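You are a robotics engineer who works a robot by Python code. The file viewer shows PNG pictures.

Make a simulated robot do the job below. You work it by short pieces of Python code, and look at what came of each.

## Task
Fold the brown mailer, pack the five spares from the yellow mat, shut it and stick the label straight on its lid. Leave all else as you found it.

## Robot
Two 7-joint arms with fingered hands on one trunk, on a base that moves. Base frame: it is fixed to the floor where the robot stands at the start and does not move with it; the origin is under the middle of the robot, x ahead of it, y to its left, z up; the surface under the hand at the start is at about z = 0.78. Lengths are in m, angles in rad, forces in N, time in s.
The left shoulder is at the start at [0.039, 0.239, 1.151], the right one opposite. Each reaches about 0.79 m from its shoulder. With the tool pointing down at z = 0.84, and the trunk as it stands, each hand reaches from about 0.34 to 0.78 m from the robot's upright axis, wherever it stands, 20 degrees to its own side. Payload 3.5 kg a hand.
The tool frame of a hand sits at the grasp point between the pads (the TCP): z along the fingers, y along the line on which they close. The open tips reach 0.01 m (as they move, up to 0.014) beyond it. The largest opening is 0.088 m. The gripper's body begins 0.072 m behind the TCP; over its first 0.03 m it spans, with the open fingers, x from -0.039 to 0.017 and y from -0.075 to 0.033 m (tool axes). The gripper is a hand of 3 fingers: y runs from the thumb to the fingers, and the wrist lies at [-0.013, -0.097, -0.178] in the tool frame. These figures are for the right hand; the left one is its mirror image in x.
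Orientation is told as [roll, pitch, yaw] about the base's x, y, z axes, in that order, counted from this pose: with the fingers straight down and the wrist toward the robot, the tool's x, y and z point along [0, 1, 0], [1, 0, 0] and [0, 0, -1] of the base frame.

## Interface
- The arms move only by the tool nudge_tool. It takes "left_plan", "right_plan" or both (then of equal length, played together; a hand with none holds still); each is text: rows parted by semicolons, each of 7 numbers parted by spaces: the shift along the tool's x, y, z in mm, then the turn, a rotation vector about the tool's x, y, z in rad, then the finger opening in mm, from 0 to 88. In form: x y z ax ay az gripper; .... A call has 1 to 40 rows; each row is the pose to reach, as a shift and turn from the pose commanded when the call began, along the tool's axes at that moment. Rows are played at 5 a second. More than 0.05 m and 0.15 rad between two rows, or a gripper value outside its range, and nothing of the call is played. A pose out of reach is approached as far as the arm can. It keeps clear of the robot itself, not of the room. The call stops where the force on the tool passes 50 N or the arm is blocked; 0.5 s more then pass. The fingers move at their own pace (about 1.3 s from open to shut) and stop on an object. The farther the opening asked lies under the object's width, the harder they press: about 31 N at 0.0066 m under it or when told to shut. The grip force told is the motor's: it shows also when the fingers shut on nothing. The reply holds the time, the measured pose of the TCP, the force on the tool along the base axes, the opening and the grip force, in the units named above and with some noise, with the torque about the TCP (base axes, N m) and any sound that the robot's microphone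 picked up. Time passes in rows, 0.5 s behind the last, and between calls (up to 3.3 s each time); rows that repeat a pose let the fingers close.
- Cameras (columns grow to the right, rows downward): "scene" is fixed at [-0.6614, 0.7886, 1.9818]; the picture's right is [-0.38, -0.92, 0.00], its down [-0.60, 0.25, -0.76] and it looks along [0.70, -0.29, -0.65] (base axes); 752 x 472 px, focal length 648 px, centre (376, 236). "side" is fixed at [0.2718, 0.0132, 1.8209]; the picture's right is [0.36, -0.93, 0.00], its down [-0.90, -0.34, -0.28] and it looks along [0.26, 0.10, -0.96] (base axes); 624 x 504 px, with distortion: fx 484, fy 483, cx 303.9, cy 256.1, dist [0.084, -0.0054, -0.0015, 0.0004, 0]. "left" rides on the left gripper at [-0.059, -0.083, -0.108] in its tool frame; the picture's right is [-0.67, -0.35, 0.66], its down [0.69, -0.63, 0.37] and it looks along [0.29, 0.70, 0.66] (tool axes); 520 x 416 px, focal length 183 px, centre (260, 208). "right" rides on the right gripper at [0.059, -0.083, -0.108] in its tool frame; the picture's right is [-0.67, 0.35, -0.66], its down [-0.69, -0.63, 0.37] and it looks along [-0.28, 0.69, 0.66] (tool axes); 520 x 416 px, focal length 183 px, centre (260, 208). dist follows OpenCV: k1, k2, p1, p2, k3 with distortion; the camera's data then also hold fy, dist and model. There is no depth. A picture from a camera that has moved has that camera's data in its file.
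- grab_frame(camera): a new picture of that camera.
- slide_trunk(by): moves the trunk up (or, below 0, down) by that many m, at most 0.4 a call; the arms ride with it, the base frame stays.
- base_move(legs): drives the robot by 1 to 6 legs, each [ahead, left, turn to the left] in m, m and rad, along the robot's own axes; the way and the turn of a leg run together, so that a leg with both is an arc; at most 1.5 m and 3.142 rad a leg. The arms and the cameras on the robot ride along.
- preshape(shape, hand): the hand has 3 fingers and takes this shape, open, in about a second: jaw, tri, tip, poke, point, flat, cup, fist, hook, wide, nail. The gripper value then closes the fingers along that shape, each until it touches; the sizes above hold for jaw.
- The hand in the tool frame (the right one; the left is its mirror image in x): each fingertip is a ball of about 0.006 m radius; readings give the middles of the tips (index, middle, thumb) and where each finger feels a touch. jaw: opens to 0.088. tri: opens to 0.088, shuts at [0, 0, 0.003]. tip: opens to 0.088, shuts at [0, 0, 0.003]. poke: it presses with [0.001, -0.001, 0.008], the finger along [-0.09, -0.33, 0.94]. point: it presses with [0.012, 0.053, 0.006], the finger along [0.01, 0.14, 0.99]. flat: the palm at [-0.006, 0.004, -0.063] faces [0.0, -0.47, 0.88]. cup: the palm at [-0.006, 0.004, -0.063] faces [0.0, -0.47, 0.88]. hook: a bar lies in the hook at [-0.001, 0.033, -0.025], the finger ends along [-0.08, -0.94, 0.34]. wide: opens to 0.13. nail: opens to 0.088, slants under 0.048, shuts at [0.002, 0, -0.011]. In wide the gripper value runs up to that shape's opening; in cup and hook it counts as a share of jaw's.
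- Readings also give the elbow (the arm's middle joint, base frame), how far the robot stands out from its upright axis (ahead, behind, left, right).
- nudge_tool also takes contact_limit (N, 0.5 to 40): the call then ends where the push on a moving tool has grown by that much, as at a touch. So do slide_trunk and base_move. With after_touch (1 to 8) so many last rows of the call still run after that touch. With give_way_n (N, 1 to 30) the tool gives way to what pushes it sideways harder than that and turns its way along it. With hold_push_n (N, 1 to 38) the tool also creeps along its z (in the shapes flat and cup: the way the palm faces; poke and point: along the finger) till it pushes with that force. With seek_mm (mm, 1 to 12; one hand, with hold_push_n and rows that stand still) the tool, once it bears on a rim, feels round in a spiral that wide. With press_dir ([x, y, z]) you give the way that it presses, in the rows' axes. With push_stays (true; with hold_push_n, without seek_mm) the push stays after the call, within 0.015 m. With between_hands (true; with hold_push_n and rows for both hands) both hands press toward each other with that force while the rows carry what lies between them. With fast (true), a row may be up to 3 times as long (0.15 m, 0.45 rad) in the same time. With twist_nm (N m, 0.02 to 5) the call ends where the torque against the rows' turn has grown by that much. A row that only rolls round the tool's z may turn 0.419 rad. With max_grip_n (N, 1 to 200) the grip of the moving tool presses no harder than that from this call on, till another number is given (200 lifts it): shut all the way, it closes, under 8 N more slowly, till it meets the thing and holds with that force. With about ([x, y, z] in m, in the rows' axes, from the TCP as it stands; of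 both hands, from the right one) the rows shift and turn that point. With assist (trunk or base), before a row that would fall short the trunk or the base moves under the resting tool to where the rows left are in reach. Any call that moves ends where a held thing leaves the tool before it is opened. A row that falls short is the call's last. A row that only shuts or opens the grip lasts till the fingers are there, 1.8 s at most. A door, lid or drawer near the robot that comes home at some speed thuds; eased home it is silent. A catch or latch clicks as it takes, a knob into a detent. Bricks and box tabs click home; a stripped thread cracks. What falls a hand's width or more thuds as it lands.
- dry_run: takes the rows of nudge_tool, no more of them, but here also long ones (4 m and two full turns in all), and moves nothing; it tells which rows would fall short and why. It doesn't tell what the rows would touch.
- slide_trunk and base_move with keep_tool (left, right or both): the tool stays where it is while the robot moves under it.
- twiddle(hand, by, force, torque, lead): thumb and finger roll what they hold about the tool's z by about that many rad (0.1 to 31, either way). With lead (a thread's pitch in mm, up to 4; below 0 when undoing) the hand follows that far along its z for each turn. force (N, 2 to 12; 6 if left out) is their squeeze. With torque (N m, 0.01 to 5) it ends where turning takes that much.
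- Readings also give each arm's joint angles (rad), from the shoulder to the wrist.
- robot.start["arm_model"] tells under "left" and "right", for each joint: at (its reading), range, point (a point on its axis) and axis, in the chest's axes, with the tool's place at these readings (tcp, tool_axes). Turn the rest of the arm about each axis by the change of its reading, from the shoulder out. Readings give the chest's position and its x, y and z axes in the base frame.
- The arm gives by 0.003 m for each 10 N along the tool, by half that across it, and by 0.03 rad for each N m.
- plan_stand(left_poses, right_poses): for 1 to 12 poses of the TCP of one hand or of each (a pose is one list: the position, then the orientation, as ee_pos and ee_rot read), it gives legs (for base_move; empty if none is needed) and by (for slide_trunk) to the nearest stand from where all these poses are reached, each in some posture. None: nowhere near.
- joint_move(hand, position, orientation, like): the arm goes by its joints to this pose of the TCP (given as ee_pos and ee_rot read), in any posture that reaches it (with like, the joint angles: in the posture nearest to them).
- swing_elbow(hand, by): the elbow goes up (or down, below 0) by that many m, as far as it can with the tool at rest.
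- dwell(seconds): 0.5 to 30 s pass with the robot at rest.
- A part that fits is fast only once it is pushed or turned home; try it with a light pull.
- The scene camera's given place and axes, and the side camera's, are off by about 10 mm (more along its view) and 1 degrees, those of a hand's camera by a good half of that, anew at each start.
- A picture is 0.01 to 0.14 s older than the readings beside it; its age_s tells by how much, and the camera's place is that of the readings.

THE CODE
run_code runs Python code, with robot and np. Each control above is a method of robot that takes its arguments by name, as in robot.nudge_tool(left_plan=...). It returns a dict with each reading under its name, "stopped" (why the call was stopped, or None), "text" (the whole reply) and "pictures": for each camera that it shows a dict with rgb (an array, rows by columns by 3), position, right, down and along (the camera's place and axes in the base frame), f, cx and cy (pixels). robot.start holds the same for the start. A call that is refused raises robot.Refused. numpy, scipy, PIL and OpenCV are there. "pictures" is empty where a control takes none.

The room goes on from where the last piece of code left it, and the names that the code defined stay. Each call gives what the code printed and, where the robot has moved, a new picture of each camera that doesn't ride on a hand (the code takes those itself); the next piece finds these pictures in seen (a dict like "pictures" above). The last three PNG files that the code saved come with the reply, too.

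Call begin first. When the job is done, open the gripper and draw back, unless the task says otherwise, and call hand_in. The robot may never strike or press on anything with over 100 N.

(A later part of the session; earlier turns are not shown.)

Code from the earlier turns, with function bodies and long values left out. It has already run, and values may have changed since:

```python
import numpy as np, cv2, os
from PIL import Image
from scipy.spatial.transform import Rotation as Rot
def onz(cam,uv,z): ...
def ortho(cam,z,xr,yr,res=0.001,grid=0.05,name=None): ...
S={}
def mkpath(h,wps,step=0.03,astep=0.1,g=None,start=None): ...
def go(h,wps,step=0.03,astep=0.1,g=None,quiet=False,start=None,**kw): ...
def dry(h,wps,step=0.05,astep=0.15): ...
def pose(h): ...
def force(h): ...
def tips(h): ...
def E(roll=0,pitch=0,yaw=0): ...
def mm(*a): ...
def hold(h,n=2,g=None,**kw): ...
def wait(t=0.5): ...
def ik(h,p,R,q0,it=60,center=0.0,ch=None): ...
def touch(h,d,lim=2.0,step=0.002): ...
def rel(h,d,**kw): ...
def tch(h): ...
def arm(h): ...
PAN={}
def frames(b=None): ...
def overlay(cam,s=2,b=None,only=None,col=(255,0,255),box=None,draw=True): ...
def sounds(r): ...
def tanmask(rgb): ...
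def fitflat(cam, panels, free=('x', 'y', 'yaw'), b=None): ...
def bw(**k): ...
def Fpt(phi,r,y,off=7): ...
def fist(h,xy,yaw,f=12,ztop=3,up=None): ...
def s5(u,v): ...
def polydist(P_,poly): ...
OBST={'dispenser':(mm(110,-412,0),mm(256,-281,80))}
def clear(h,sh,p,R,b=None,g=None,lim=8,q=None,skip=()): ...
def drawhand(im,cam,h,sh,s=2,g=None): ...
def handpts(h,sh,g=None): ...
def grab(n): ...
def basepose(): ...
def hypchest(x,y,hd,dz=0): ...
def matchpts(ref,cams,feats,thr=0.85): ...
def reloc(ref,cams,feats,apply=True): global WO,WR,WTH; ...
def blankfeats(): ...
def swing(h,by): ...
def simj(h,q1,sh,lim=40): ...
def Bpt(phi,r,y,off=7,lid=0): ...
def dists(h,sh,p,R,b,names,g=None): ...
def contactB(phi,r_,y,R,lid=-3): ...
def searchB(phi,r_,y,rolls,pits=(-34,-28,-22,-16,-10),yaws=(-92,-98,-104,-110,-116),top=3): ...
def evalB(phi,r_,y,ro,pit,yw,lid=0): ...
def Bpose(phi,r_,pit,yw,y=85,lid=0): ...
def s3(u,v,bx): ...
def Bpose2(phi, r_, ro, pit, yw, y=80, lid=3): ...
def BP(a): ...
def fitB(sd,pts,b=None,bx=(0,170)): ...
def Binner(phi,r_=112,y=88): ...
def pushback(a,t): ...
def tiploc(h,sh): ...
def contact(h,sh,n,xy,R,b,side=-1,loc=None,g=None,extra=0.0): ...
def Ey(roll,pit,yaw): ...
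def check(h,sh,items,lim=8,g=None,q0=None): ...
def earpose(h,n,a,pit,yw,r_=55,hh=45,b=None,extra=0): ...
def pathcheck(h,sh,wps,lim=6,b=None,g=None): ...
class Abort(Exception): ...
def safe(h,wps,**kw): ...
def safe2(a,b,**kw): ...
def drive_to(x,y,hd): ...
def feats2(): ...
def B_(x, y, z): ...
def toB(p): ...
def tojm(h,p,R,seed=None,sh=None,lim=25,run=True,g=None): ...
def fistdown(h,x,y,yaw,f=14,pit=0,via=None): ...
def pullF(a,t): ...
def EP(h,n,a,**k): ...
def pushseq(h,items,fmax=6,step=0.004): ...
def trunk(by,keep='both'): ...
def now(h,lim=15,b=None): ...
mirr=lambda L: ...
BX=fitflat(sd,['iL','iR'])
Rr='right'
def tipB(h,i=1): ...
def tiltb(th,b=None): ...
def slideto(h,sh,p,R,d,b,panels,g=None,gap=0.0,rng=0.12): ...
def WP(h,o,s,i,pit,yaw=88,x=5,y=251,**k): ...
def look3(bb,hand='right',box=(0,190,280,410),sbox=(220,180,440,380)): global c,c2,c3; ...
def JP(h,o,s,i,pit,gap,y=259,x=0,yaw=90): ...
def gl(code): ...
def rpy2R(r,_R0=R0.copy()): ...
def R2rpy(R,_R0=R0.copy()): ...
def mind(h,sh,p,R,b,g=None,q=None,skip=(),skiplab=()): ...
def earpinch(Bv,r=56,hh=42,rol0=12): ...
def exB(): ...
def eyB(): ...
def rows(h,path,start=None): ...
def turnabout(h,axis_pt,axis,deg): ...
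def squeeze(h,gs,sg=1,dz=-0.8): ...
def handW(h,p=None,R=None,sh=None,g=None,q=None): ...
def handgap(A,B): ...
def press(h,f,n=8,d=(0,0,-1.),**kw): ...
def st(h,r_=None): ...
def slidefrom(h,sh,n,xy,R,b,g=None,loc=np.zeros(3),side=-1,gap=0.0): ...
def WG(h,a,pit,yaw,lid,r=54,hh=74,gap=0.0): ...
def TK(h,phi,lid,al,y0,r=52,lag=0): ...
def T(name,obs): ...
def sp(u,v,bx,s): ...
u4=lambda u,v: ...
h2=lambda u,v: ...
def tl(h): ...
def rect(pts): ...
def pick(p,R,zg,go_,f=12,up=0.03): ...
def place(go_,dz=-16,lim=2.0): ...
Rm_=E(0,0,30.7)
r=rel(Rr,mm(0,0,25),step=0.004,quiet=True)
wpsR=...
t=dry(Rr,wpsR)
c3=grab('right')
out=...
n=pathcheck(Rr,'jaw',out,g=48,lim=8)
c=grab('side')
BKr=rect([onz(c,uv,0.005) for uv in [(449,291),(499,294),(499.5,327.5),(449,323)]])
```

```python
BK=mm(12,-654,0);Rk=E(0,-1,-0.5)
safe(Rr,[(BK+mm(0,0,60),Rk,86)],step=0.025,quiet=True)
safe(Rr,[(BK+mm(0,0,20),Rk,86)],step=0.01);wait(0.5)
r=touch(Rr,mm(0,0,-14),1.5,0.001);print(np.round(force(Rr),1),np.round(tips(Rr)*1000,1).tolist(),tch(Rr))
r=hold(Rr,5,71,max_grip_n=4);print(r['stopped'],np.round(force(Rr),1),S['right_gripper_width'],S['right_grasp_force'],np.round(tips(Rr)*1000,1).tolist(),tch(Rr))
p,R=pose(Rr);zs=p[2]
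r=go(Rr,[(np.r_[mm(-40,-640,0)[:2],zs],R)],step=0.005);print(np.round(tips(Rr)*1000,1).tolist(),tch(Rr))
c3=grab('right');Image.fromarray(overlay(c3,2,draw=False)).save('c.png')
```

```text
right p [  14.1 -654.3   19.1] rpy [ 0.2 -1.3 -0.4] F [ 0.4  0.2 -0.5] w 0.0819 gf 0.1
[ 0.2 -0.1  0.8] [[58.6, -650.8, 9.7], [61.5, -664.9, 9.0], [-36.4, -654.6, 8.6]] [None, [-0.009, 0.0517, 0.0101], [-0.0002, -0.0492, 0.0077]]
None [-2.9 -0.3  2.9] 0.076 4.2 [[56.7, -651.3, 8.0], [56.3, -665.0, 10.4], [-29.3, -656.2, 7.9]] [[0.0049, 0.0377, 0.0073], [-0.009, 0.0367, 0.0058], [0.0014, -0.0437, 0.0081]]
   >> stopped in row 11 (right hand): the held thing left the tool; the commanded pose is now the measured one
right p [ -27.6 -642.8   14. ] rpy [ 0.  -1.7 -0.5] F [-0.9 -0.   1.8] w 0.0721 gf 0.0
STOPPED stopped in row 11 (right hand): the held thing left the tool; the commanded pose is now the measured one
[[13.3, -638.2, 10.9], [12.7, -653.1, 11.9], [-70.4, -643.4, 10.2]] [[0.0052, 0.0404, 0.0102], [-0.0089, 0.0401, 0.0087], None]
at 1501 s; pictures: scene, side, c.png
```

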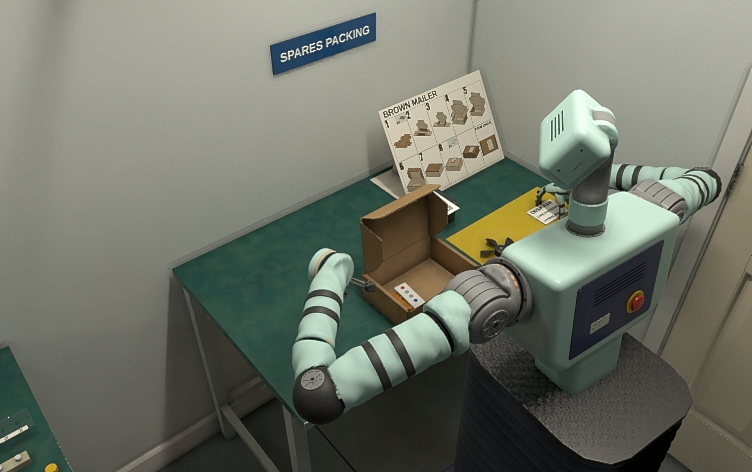

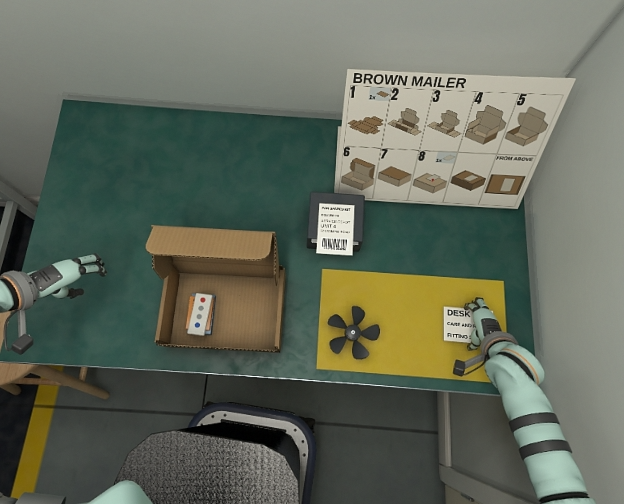

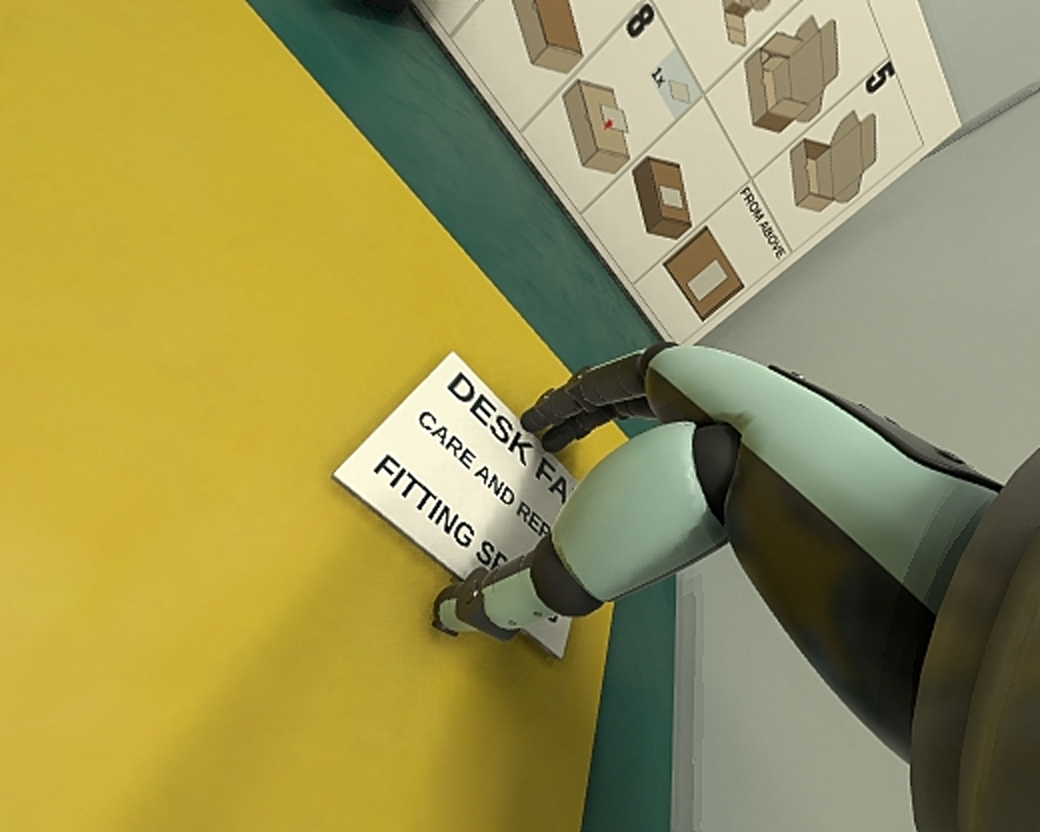

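```python
cn=[onz(c3,h2(*uv),0.005) for uv in [(452,352),(333,474),(561,657)]];print(np.round(np.array(cn)*1000,1))
BK=(cn[0]+cn[2])/2;BK[2]=0;print(BK)
p,R=pose(Rr);Rk=E(0,0,0)
safe(Rr,[(p+mm(0,0,16),R,80)],step=0.008,quiet=True)
safe(Rr,[(BK+mm(14,2,28),Rk,16)],step=0.008,quiet=True);hold(Rr,4,16);wait(0.5)
r=touch(Rr,mm(0,0,-18),1.5,0.001);r=press(Rr,3,4);print(np.round(force(Rr),1),np.round(tips(Rr)*1000,1).tolist(),tch(Rr))
p,R=pose(Rr)
r=go(Rr,[(np.r_[mm(-85,-615,0)[:2],p[2]],R)],step=0.004,hold_push_n=3);print(np.round(tips(Rr)*1000,1).tolist(),tch(Rr))
c3=grab('right');Image.fromarray(ortho(c3,0.005,(-0.22,0.0),(-0.72,-0.5),0.00025,grid=0.02)).save('c.png')
```

```text
[[  14.4 -591.4    5. ]
 [ -59.  -590.2    5. ]
 [ -60.5 -695.1    5. ]]
[-0.023  -0.6433  0.    ]
[-0.9 -0.   3.5] [[5.2, -634.6, 13.2], [5.3, -649.2, 12.9], [-24.3, -640.0, 12.7]] [None, None, [0.0034, -0.0177, 0.0098]]
right p [ -86.  -617.    15.1] rpy [ 0.2 -0.3 -0.1] F [-0.2  1.7 -0.9] w 0.0175 gf 0.1
[[-72.2, -612.0, 12.1], [-71.9, -626.0, 12.4], [-101.1, -617.1, 12.8]] None
at 1513 s; pictures: scene, side, c.png
```

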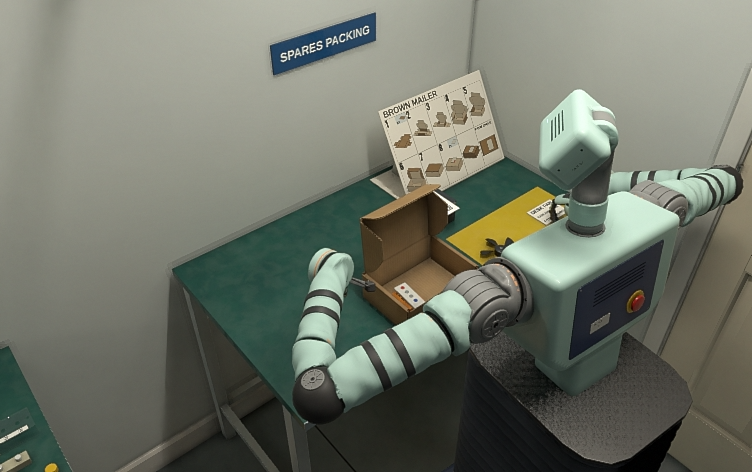

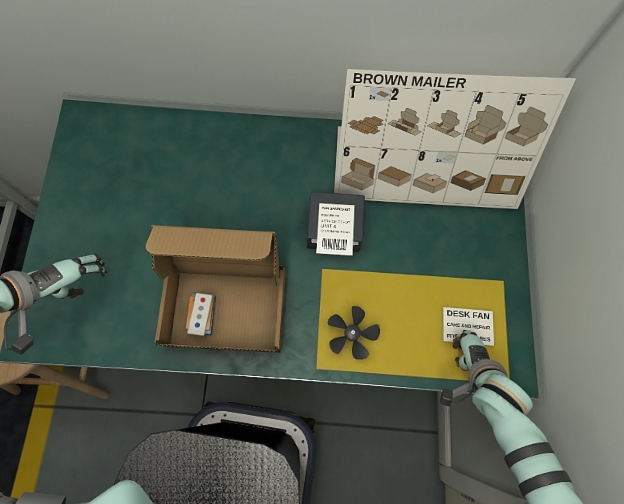

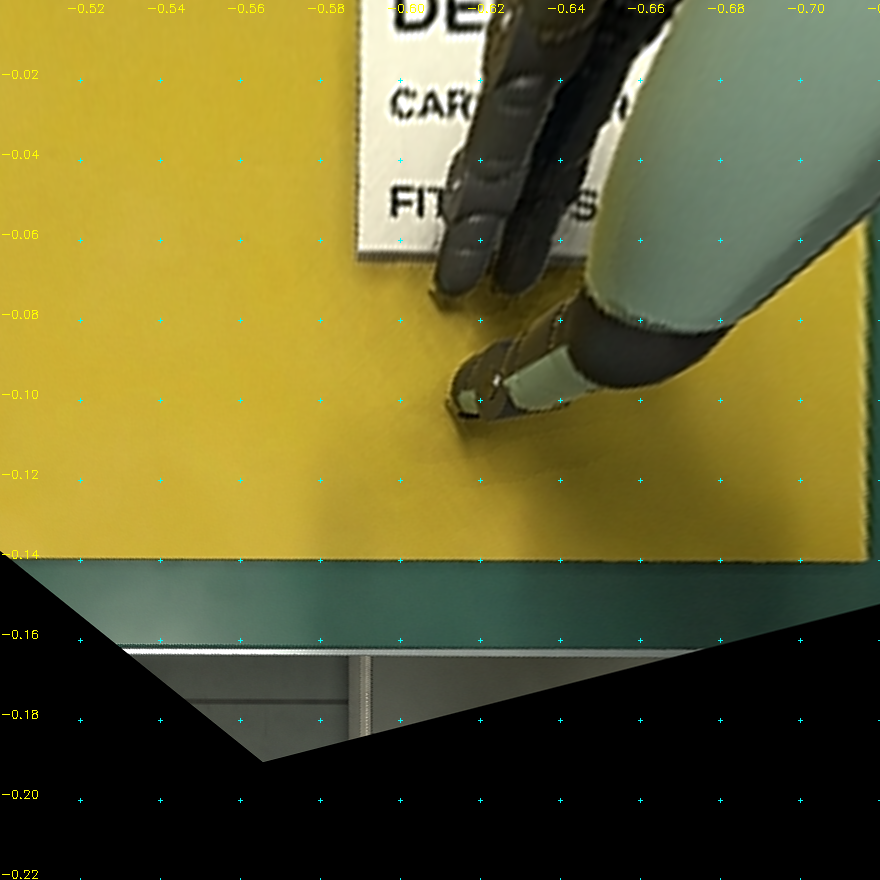

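```python
arm(Rr)
rel(Rr,mm(0,0,20),quiet=True)
c=grab('side');BKr=rect([onz(c,uv,0.005) for uv in [(444,307.5),(492.5,310.5),(493.5,345),(443.5,342)]]);print(BKr)
BK=mm(-27,-642,0);Rk=E(0,1,-0.5)
safe(Rr,[(BK+mm(0,0,32),Rk,86)],step=0.015,quiet=True);hold(Rr,5,86)
safe(Rr,[(BK+mm(0,0,19),Rk,86)],step=0.006);wait(0.5);arm(Rr)
r=touch(Rr,mm(0,0,-14),1.5,0.001);r=press(Rr,2,3);print(np.round(force(Rr),1),np.round(tips(Rr)*1000,1).tolist(),tch(Rr))
p,R=pose(Rr)
r=go(Rr,[(np.r_[mm(-95,-642,0)[:2],p[2]],R,80)],step=0.003,hold_push_n=2);print(np.round(tips(Rr)*1000,1).tolist(),tch(Rr));arm(Rr)
c3=grab('right');Image.fromarray(ortho(c3,0.005,(-0.22,0.0),(-0.72,-0.5),0.00025,grid=0.02)).save('c.png')
```

```text
right q [-0.009, 1.393, -0.358, 1.866, 1.066, -0.654, 0.698] elbow [-440. -681.  315.] wrist [-184. -631.  194.]
(array([-0.0277, -0.6413,  0.005 ]), np.float64(-0.3668545212450129), np.float64(74.2), np.float64(103.1))
right p [ -27.2 -643.2   19. ] rpy [ 0.2  1.  -0.5] F [-0.6 -0.3  0.4] w 0.087 gf 0.0
right q [0.269, 1.319, -0.485, 1.623, 1.309, -0.738, 0.476] elbow [-392. -674.  297.] wrist [-122. -656.  199.]
[0.4 0.3 2.7] [[22.3, -637.6, 9.7], [22.8, -652.0, 9.8], [-76.9, -642.4, 12.0]] [None, [-0.0092, 0.0512, 0.0102], None]
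right p [ -94.7 -641.7   11.6] rpy [ 0.2  0.9 -0.4] F [0.9 0.1 0.8] w 0.0784 gf 0.0
[[-49.0, -637.4, 6.9], [-49.4, -651.0, 7.4], [-140.8, -641.2, 10.8]] [None, [-0.0085, 0.0469, 0.0083], None]
right q [-0.024, 1.449, -0.38, 1.806, 1.169, -0.572, 0.583] elbow [-442. -686.  329.] wrist [-191. -658.  192.]
at 1526 s; pictures: scene, side, c.png
```

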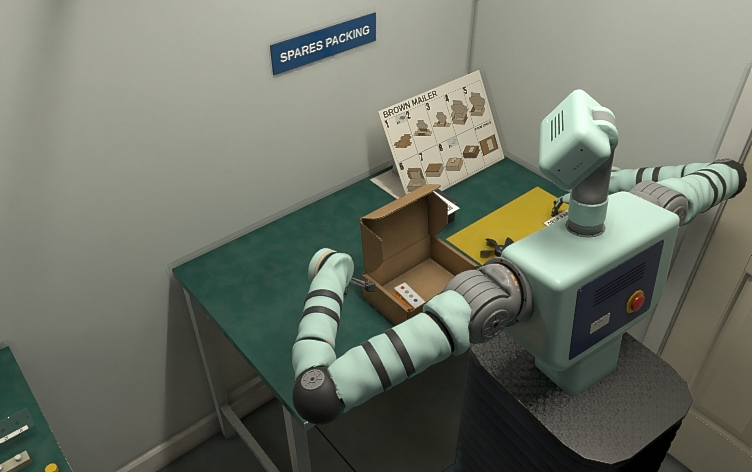

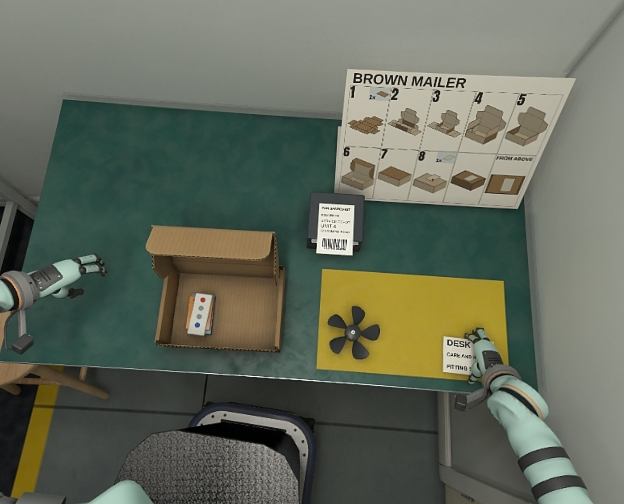

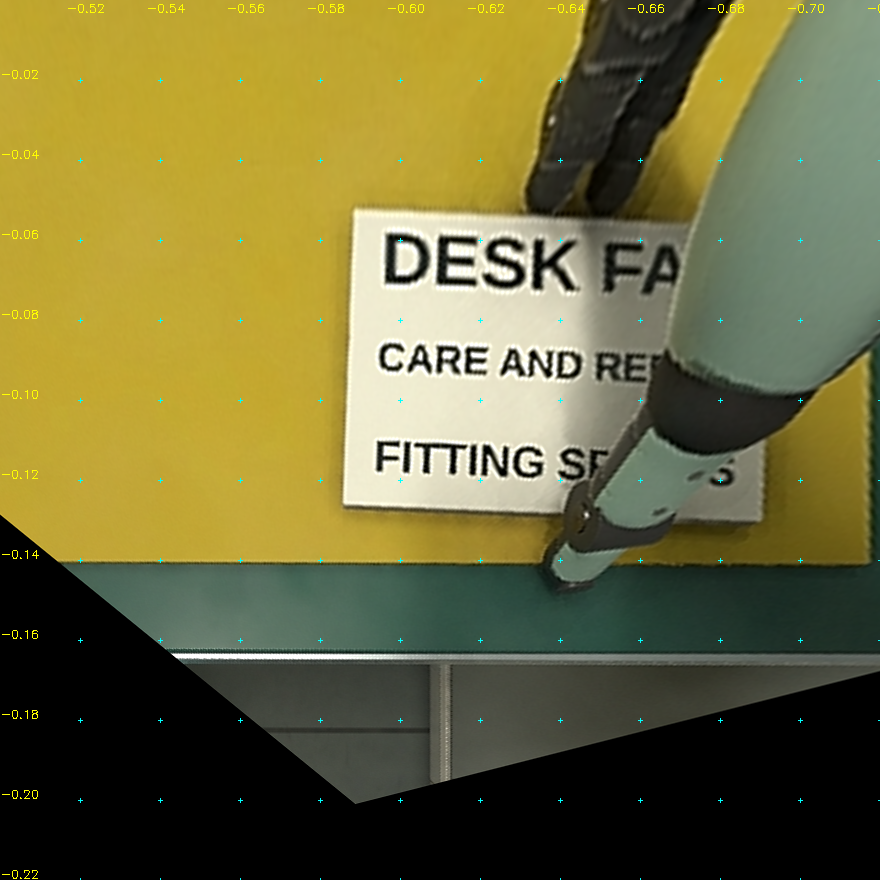

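```python
p,R=pose(Rr)
r=go(Rr,[(np.r_[mm(-140,-641,0)[:2],p[2]],R)],step=0.003,hold_push_n=2,quiet=True)
p,R=pose(Rr)
r=go(Rr,[(np.r_[mm(-154,-641,0)[:2],p[2]],R)],step=0.0015,hold_push_n=2);print(np.round(tips(Rr)*1000,1).tolist(),tch(Rr));arm(Rr)
c3=grab('right');Image.fromarray(ortho(c3,0.004,(-0.25,-0.03),(-0.72,-0.5),0.00025,grid=0.02)).save('c.png')
```

```text
right p [-153.6 -640.8   12.9] rpy [ 0.2  0.7 -0.6] F [ 2.4 -0.5  3.1] w 0.0796 gf 0.2
[[-107.9, -636.7, 8.3], [-108.6, -650.0, 8.3], [-199.8, -640.4, 10.5]] [None, [-0.0095, 0.0485, 0.0096], None]
right q [-0.37, 1.518, -0.185, 1.937, 0.986, -0.44, 0.705] elbow [-482. -685.  360.] wrist [-251. -655.  191.]
at 1532 s; pictures: scene, side, c.png
```

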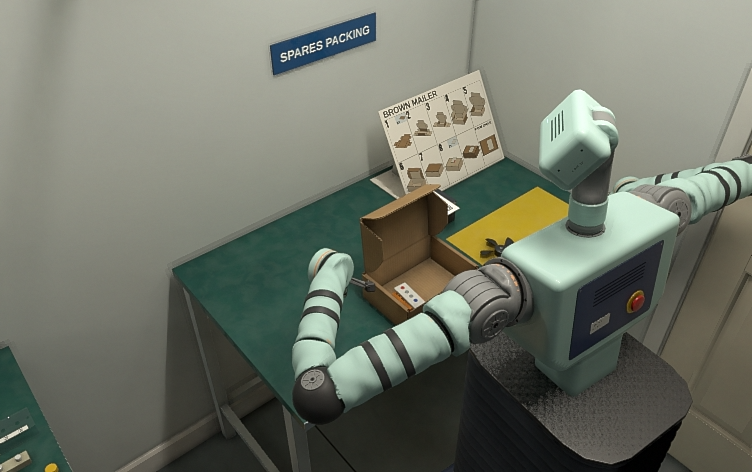

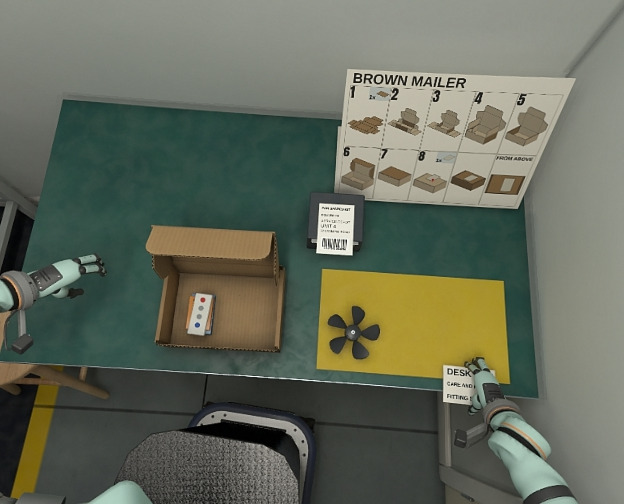

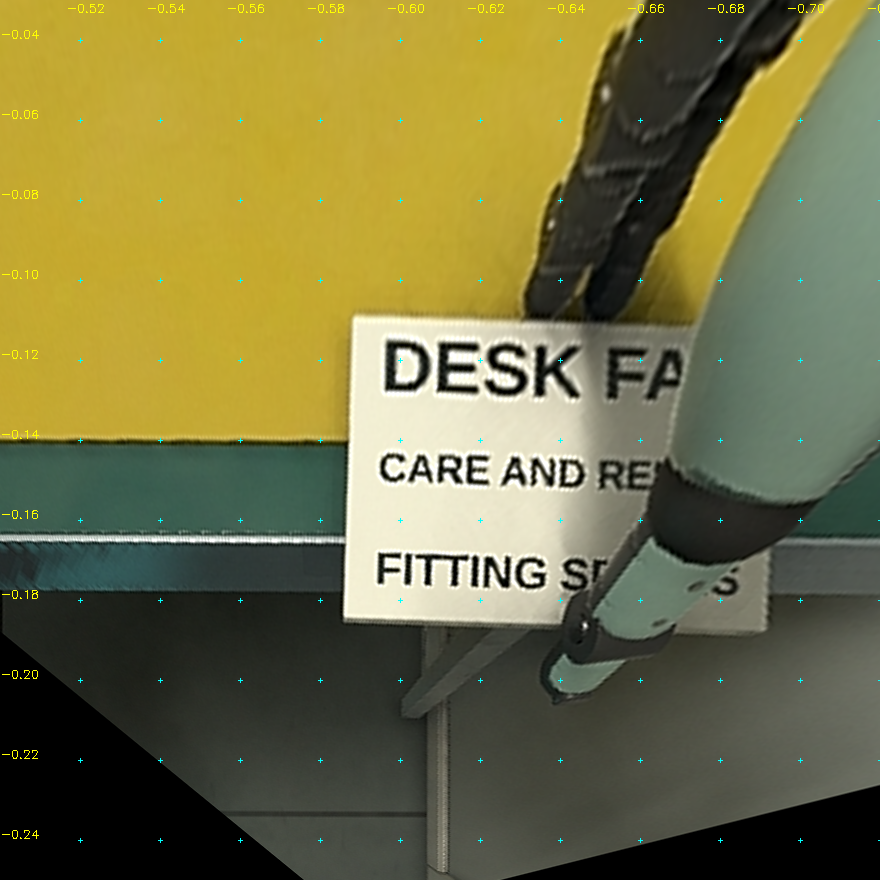

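```python
p,R=pose(Rr)
r=go(Rr,[(p+mm(-2.5,0,0),R)],step=0.001,hold_push_n=2,quiet=True)
hold(Rr,4,88);rel(Rr,mm(2,0,50),step=0.008,quiet=True)
swing(Rr,-0.14)
Rp=E(0,-76,-1.5);yb=-637
wps=[(mm(-190,yb,75),E(0,-30,-1.5),50),(mm(-222,yb,40),E(0,-60,-1.5),40),(mm(-215,yb,6),Rp,40)]
n=pathcheck(Rr,'jaw',wps,g=60,lim=10);t=dry(Rr,wps);assert n==0 and 'every row' in t,t
safe(Rr,wps,step=0.02,astep=0.08);arm(Rr);wait(0.5)
print(np.round(tips(Rr)*1000,1).tolist())
c3=grab('right');Image.fromarray(overlay(c3,2,draw=False)).save('c.png')
c=grab('side');Image.fromarray(ortho(c,0.004,(-0.3,-0.05),(-0.78,-0.5),0.0004,grid=0.02)).save('a.png')
```

```text
right q [-0.454, 1.171, 0.286, 2.033, 1.346, -0.965, 0.405] elbow [-534. -656.  287.] wrist [-250. -654.  242.]
right p [-214.4 -636.3    5.9] rpy [ -0.8 -75.8  -1.2] F [-0.4 -0.8  0. ] w 0.041 gf 0.1
right q [-0.173, 0.023, 0.939, 1.325, 2.866, -1.602, -1.632] elbow [-509. -408.   89.] wrist [-413. -644.  -43.]
[[-204.5, -631.4, 30.8], [-205.1, -646.0, 30.4], [-220.1, -637.1, -21.1]]
at 1542 s; pictures: scene, side, c.png, a.png
```

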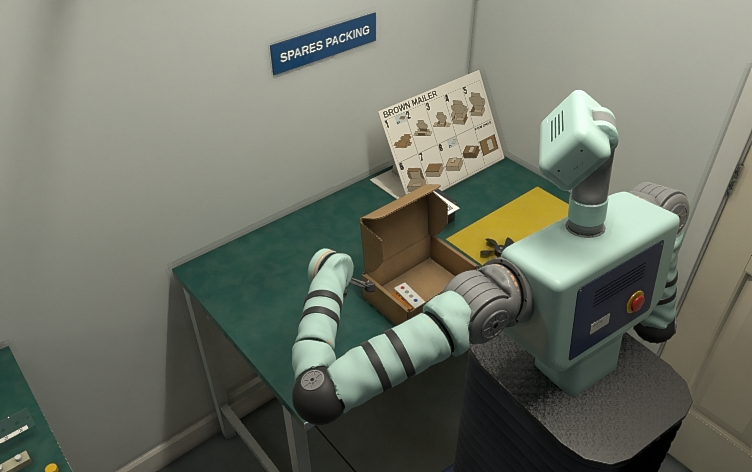

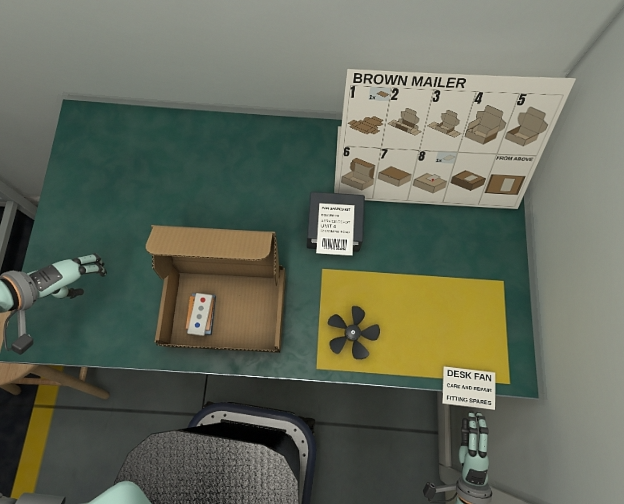

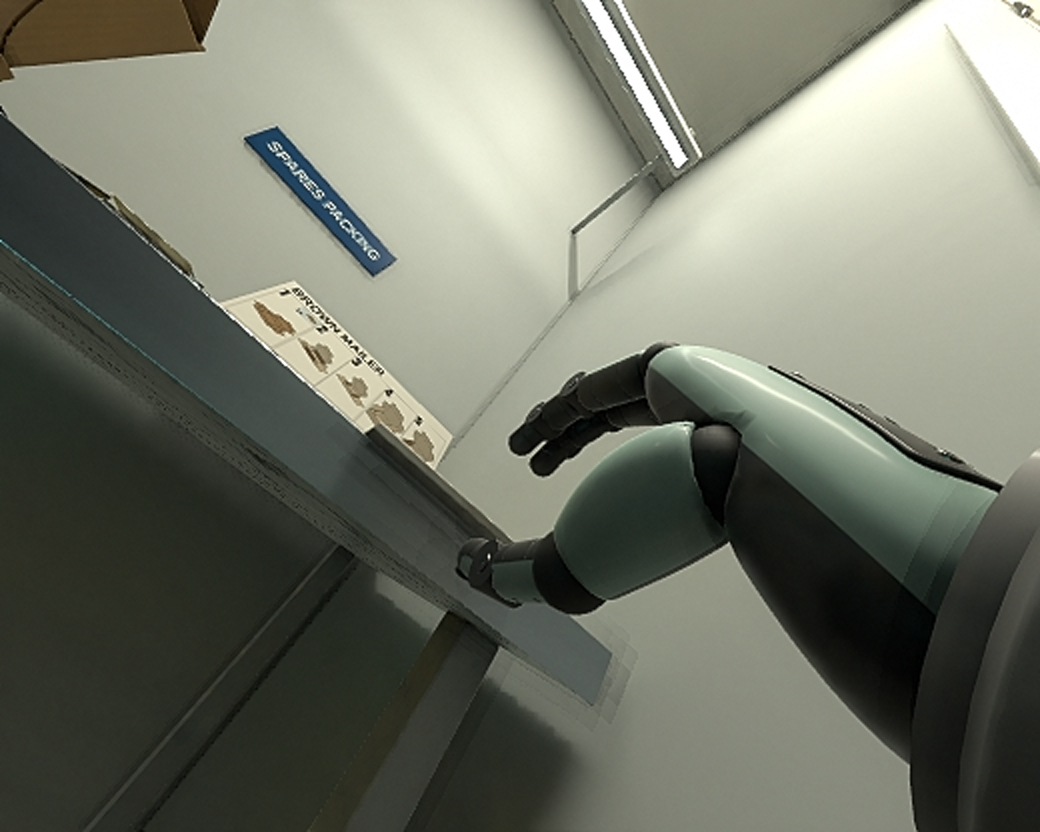

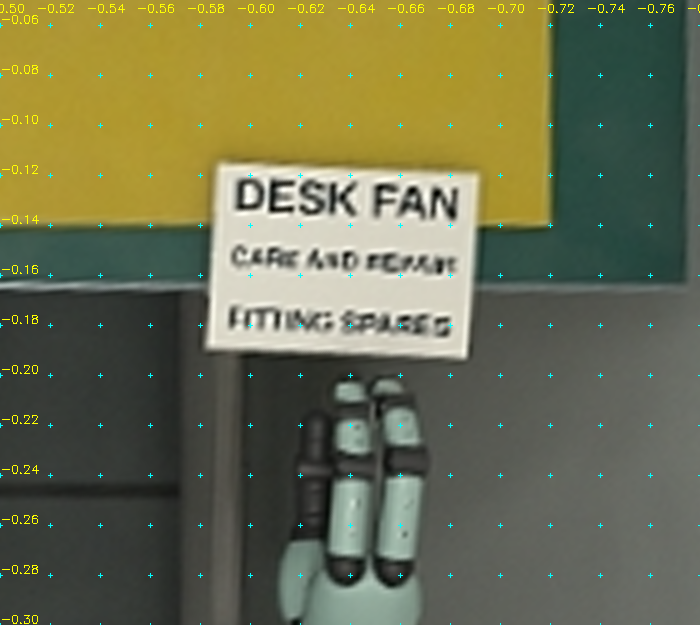

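```python
Rp=E(0,-76,-2);wps=[(mm(-205,-636,3),Rp,28),(mm(-179,-636,3),Rp,28)]
t=dry(Rr,wps);print(t[:200]);assert 'every row' in t
safe(Rr,wps[:1],step=0.005,quiet=True);hold(Rr,3,28);wait(0.5)
r=go(Rr,wps[1:],step=0.003,contact_limit=2);print(np.round(tips(Rr)*1000,1).tolist(),tch(Rr));arm(Rr)
c3=grab('right');Image.fromarray(overlay(c3,4,draw=False,box=(130,130,390,380))).save('a.png')
r=hold(Rr,6,0,max_grip_n=10);print(r['stopped'],S['right_gripper_width'],S['right_grasp_force'],np.round(tips(Rr)*1000,1).tolist(),tch(Rr),np.round(force(Rr),1))
c3=grab('right');Image.fromarray(overlay(c3,4,draw=False,box=(130,130,390,380))).save('c.png')
```

```text
every row is in reach
right fingertips at the last pose, as now bent (base frame): [[0.406, -0.297, 0.808], [0.41, -0.311, 0.808], [0.395, -0.306, 0.757]]
right p [-180.2 -637.3    4. ] rpy [ -0.8 -76.4  -1.2] F [ 0.5 -0.3  0.4] w 0.0283 gf 0.0
[[-171.5, -631.7, 22.7], [-173.1, -646.8, 22.5], [-183.4, -636.9, -15.9]] None
right q [-0.094, 0.031, 0.932, 1.281, 2.819, -1.566, -1.674] elbow [-485. -413.   84.] wrist [-377. -643.  -48.]
None 0.0 10.1 [[-174.3, -630.2, 5.6], [-177.6, -643.8, 7.2], [-179.9, -634.4, -5.2]] [[0.0054, -0.0001, 0.0048], [-0.0086, 0.0004, 0.004], [0.0004, -0.0054, 0.0006]] [-0.7 -0.5  2.6]
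at 1549 s; pictures: scene, side, a.png, c.png
```

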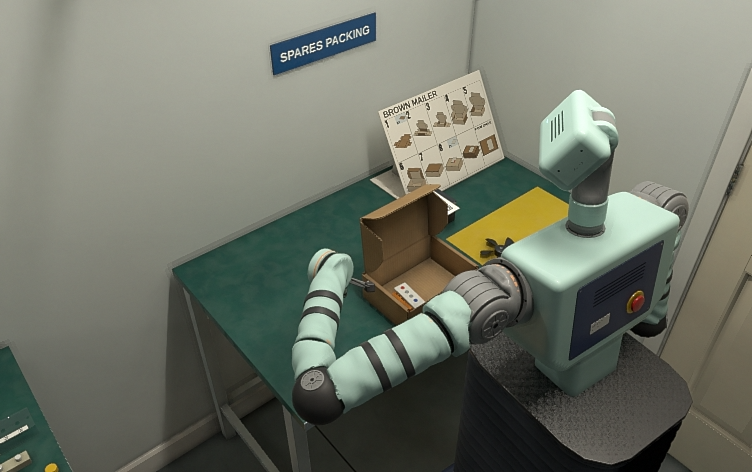

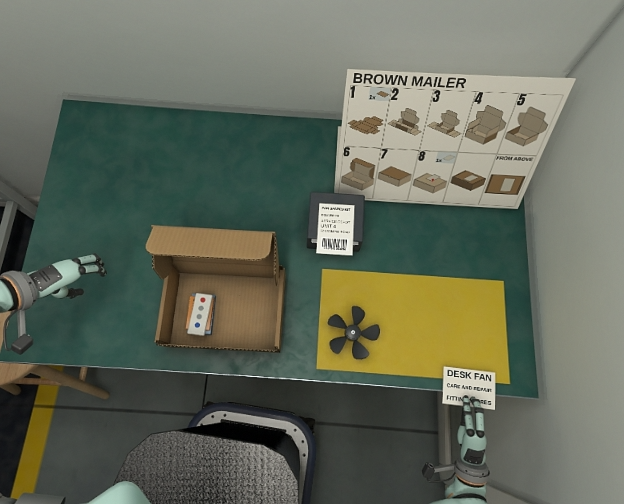

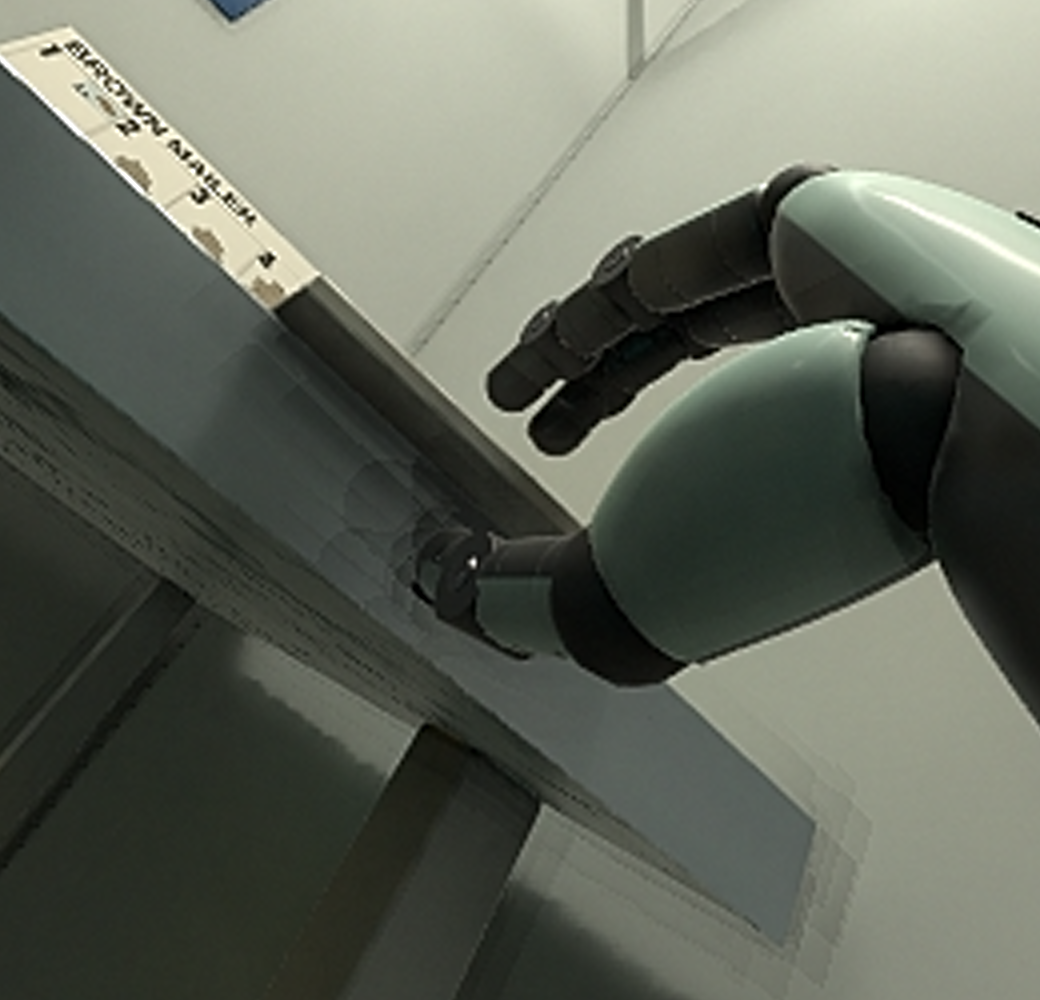

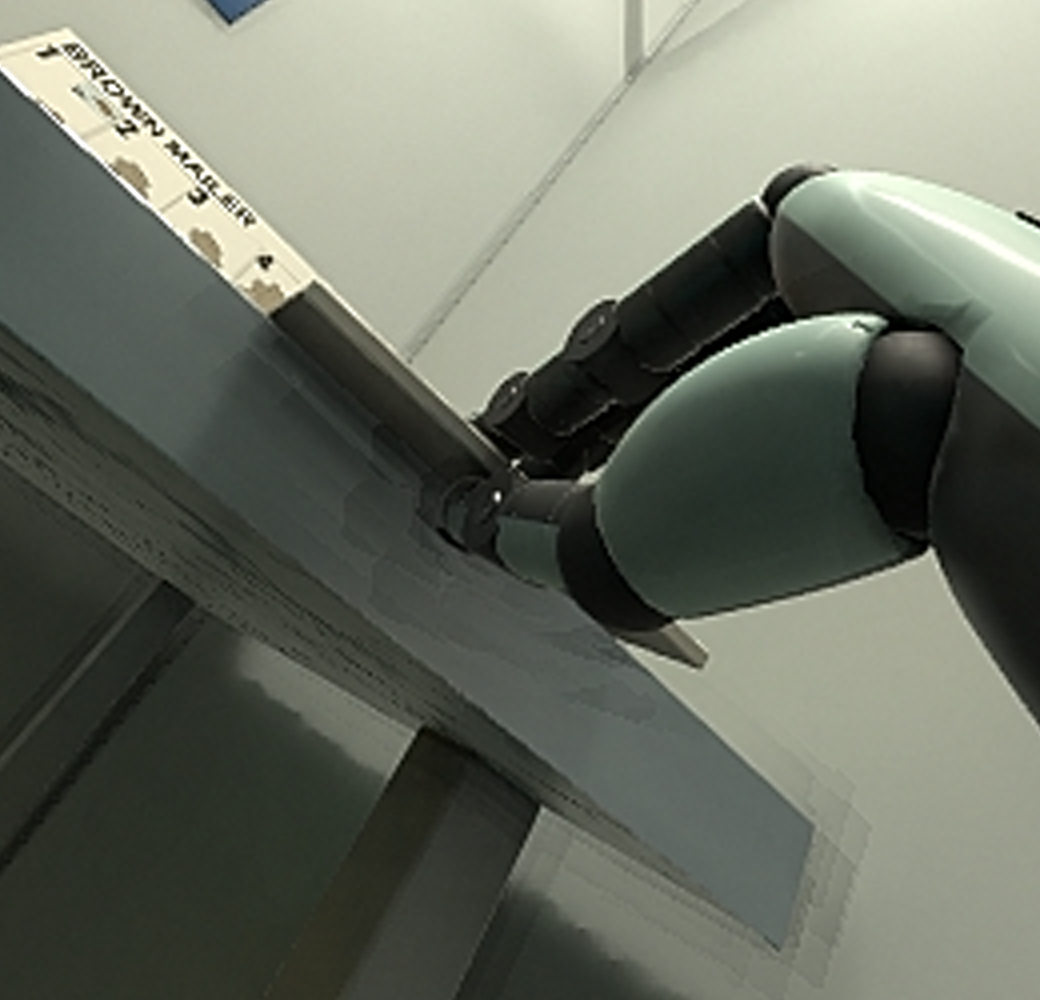

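```python
p,R=pose(Rr)
r=go(Rr,[(p+mm(0,0,25),R)],step=0.003);print(tch(Rr))
if not r['stopped']:
    r=go(Rr,[(mm(-165,-630,65),E(0,-66,-2)),(mm(-90,-600,95),E(0,-45,0))],step=0.008,astep=0.04);print(tch(Rr));arm(Rr)
wait(0.5)
c3=grab('right');Image.fromarray(overlay(c3,2,draw=False)).save('c.png')
c=grab('side');Image.fromarray(overlay(c,5,draw=False,box=(400,280,560,440))).save('a.png')
```

```text
right p [-179.5 -637.    27.9] rpy [ -0.6 -76.4  -1.2] F [ 0.4  0.3 -0.6] w 0.0 gf 10.1
[[0.0045, -0.0017, 0.0031], [-0.01, 0.0011, 0.0037], [-0.0001, -0.0051, 0.0017]]
right p [ -89.2 -600.1   94. ] rpy [ -0.1 -44.7   0.3] F [ 0.2  1.1 -0.6] w 0.0 gf 9.7
[[0.0064, -0.0017, 0.0029], [-0.0106, 0.0007, 0.0029], [-0.0001, -0.0042, 0.0018]]
right q [-0.302, 0.382, 0.449, 2.025, 1.538, -0.578, -0.7] elbow [-546. -497.  123.] wrist [-285. -614.  153.]
at 1555 s; pictures: scene, side, c.png, a.png
```

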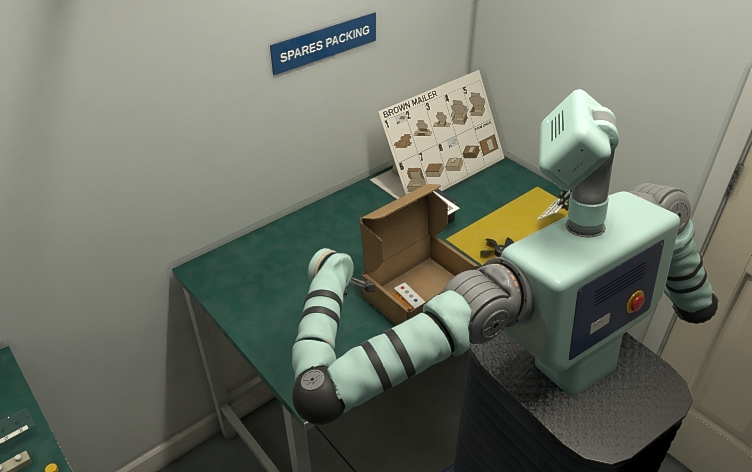

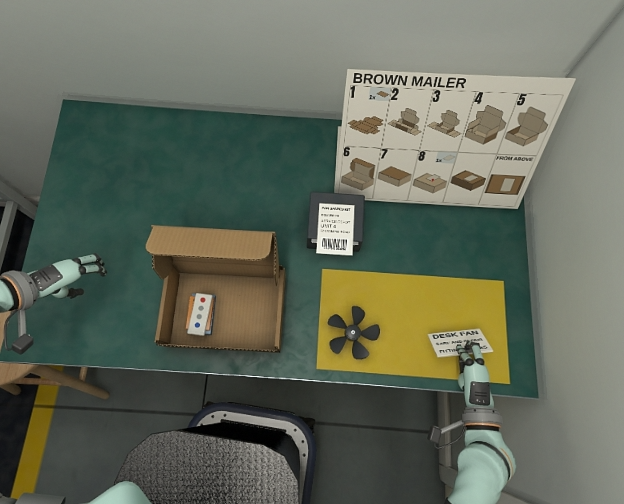

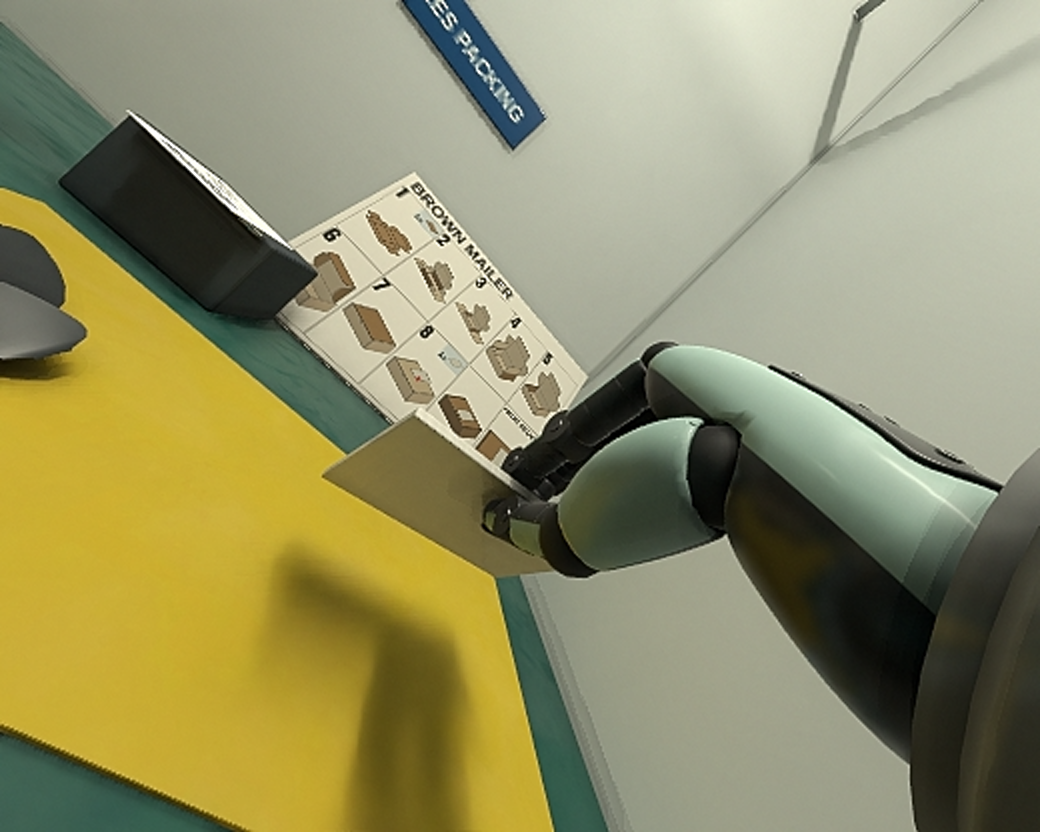

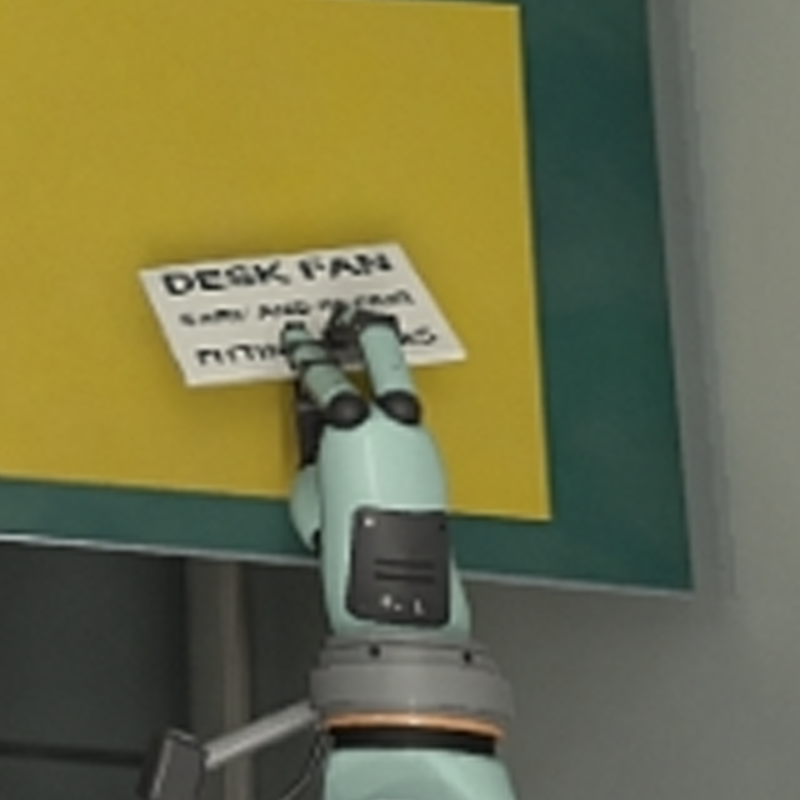

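```python
u5=lambda u,v:sp(u,v,(400,280),5)
fl=T('fl',[(c,u5(138,270)),(c3,h2(322,475))]);nl=T('nl',[(c,u5(189,385)),(c3,h2(418,411))]);fr=T('fr',[(c,u5(398,243)),(c3,h2(497,577))])
nr=nl+fr-fl;p,R=pose(Rr);BKL=(np.array([fl,fr,nr,nl])-p)@R;print(np.round(BKL*1000,1),np.linalg.norm(fl-fr),np.linalg.norm(fl-nl))
ex_=BKL[0]-BKL[3];ex_/=np.linalg.norm(ex_);ey_=BKL[0]-BKL[1];ey_-=ex_*(ey_@ex_);ey_/=np.linalg.norm(ey_);RBK=np.c_[ex_,ey_,np.cross(ex_,ey_)]
def bookpose(x,y,z,tilt,yaw=0):
    Rbk=Rot.from_euler('zy',[0,tilt],degrees=True).as_matrix();Rbk=Rot.from_euler('z',yaw+BX['yaw'],degrees=True).as_matrix()@Rbk
    R=Rbk@RBK.T;return B_(x,y,z)-R@((BKL[0]+BKL[1])/2),R
q=S['right_joint angles']
for x,tilt in [(55,45),(55,55),(50,62),(45,70),(62,50)]:
    p,R=bookpose(x,-36,5,tilt);qq,e,pts=ik(Rr,p,R,[0.5,0.2,-0.8,1.8,0.3,-1.6,1.5],center=0.2)
    print(x,tilt,toB(p),np.round(np.degrees(R2rpy(R))),np.round(qq,2),round(e,3),clear(Rr,'jaw',p,R,BX,g=25,q=qq,lim=15),'|',dry(Rr,[(p,R)])[:150].split('\n')[0])
```

```text
fl [ -55.3 -546.7   39.3] 
nl [-106.6 -551.5   95.6] 
fr [ -38.3 -650.5   46.9] 
[[ 53.3 -14.3  63. ]
 [-50.5   2.9  69.3]
 [-55.1   6.   -6.9]
 [ 48.8 -11.1 -13.2]] 0.10542508679491497 0.07636569653939893
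55 45 [ 10.5 -34.   54.2] [  6. -47. -13.] [ 0.27  0.07 -1.    1.72 -0.83 -1.41  1.82] 0.0 palm~F:4 ring~F:8 thumb0~F:15 | every row is in reach
55 55 [ 19.7 -34.   61.2] [  3. -37. -12.] [ 0.35  0.05 -0.96  1.79 -0.51 -1.54  1.67] 0.0 cam~F:15 | every row is in reach
50 62 [ 21.8 -34.   65.1] [  2. -30. -11.] [ 0.4   0.04 -0.92  1.82 -0.3  -1.65  1.6 ] 0.0  | every row is in reach
45 70 [ 25.5 -34.   68.4] [  0. -22. -10.] [ 0.46  0.01 -0.86  1.82 -0.07 -1.8   1.57] 0.0  | every row is in reach
62 50 [ 22.  -34.   57.9] [  5. -42. -12.] [ 0.33  0.06 -0.97  1.74 -0.65 -1.46  1.74] 0.0 cam~F:7 ring~F:9 palm~F:13 | every row is in reach
at 1555 s; pictures: scene, side
```

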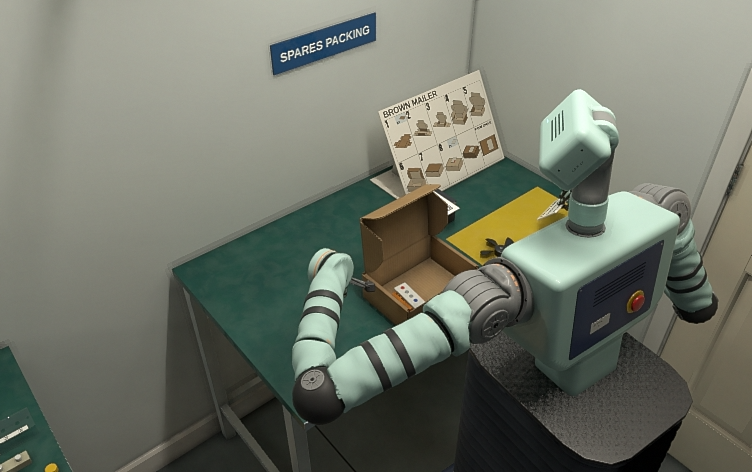

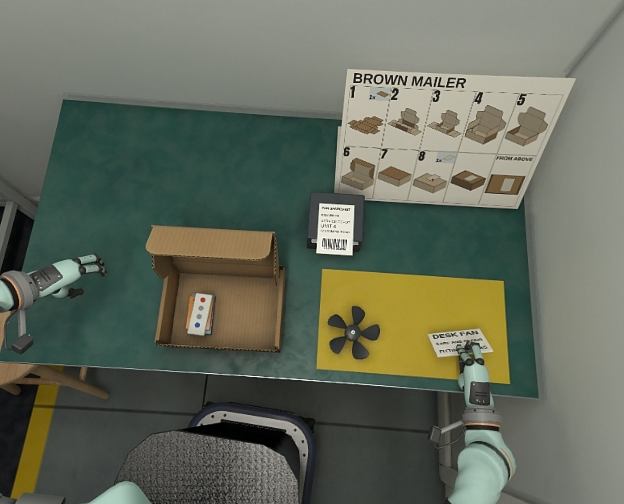

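```python
def carrycheck(h,wps,PL,lim=8,b=None,boxes=()):
    bad=0;Fr=frames(b);worst=(1e9,)
    for p,R,_ in mkpath(h,wps,0.01,0.06):
        W=p+PL@R.T
        for n,P_ in PAN.items():
            if n=='base': continue
            d=polydist((W-Fr[n][1])@Fr[n][0],P_['poly']).min()*1000
            if d<worst[0]: worst=(round(d,1),n,np.round(p*1000))
        for n,(lo,hi) in OBST.items():
            d=np.linalg.norm(np.maximum(np.maximum(lo-W,W-hi),0),axis=1).min()*1000
            if d<worst[0]: worst=(round(d,1),n,np.round(p*1000))
    return worst
OBST['stack']=(B_(-58,26,0),B_(31,80,43))
uu,vv=np.meshgrid(np.linspace(0,1,12),np.linspace(0,1,9));PLb=BKL[0]+uu.reshape(-1,1)*(BKL[1]-BKL[0])+vv.reshape(-1,1)*(BKL[3]-BKL[0])
wb=[(mm(-55,-480,150),E(0,-30,15)),bookpose(-10,-130,100,62,42),bookpose(-12,-60,100,62,30),bookpose(20,-36,98,60,4),bookpose(42,-36,50,57,0),bookpose(50,-36,14,55,0)]
print(carrycheck(Rr,wb,PLb));n=pathcheck(Rr,'jaw',wb,g=4,lim=10);t=dry(Rr,wb);print(t[:300])
```

```text
(np.float64(9.2), 'stack', array([ -16., -154.,   70.]))
every row is in reach
right fingertips at the last pose, as now bent (base frame): [[0.419, 0.212, 0.85], [0.424, 0.196, 0.851], [0.411, 0.205, 0.844]]
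at 1555 s; pictures: scene, side
```

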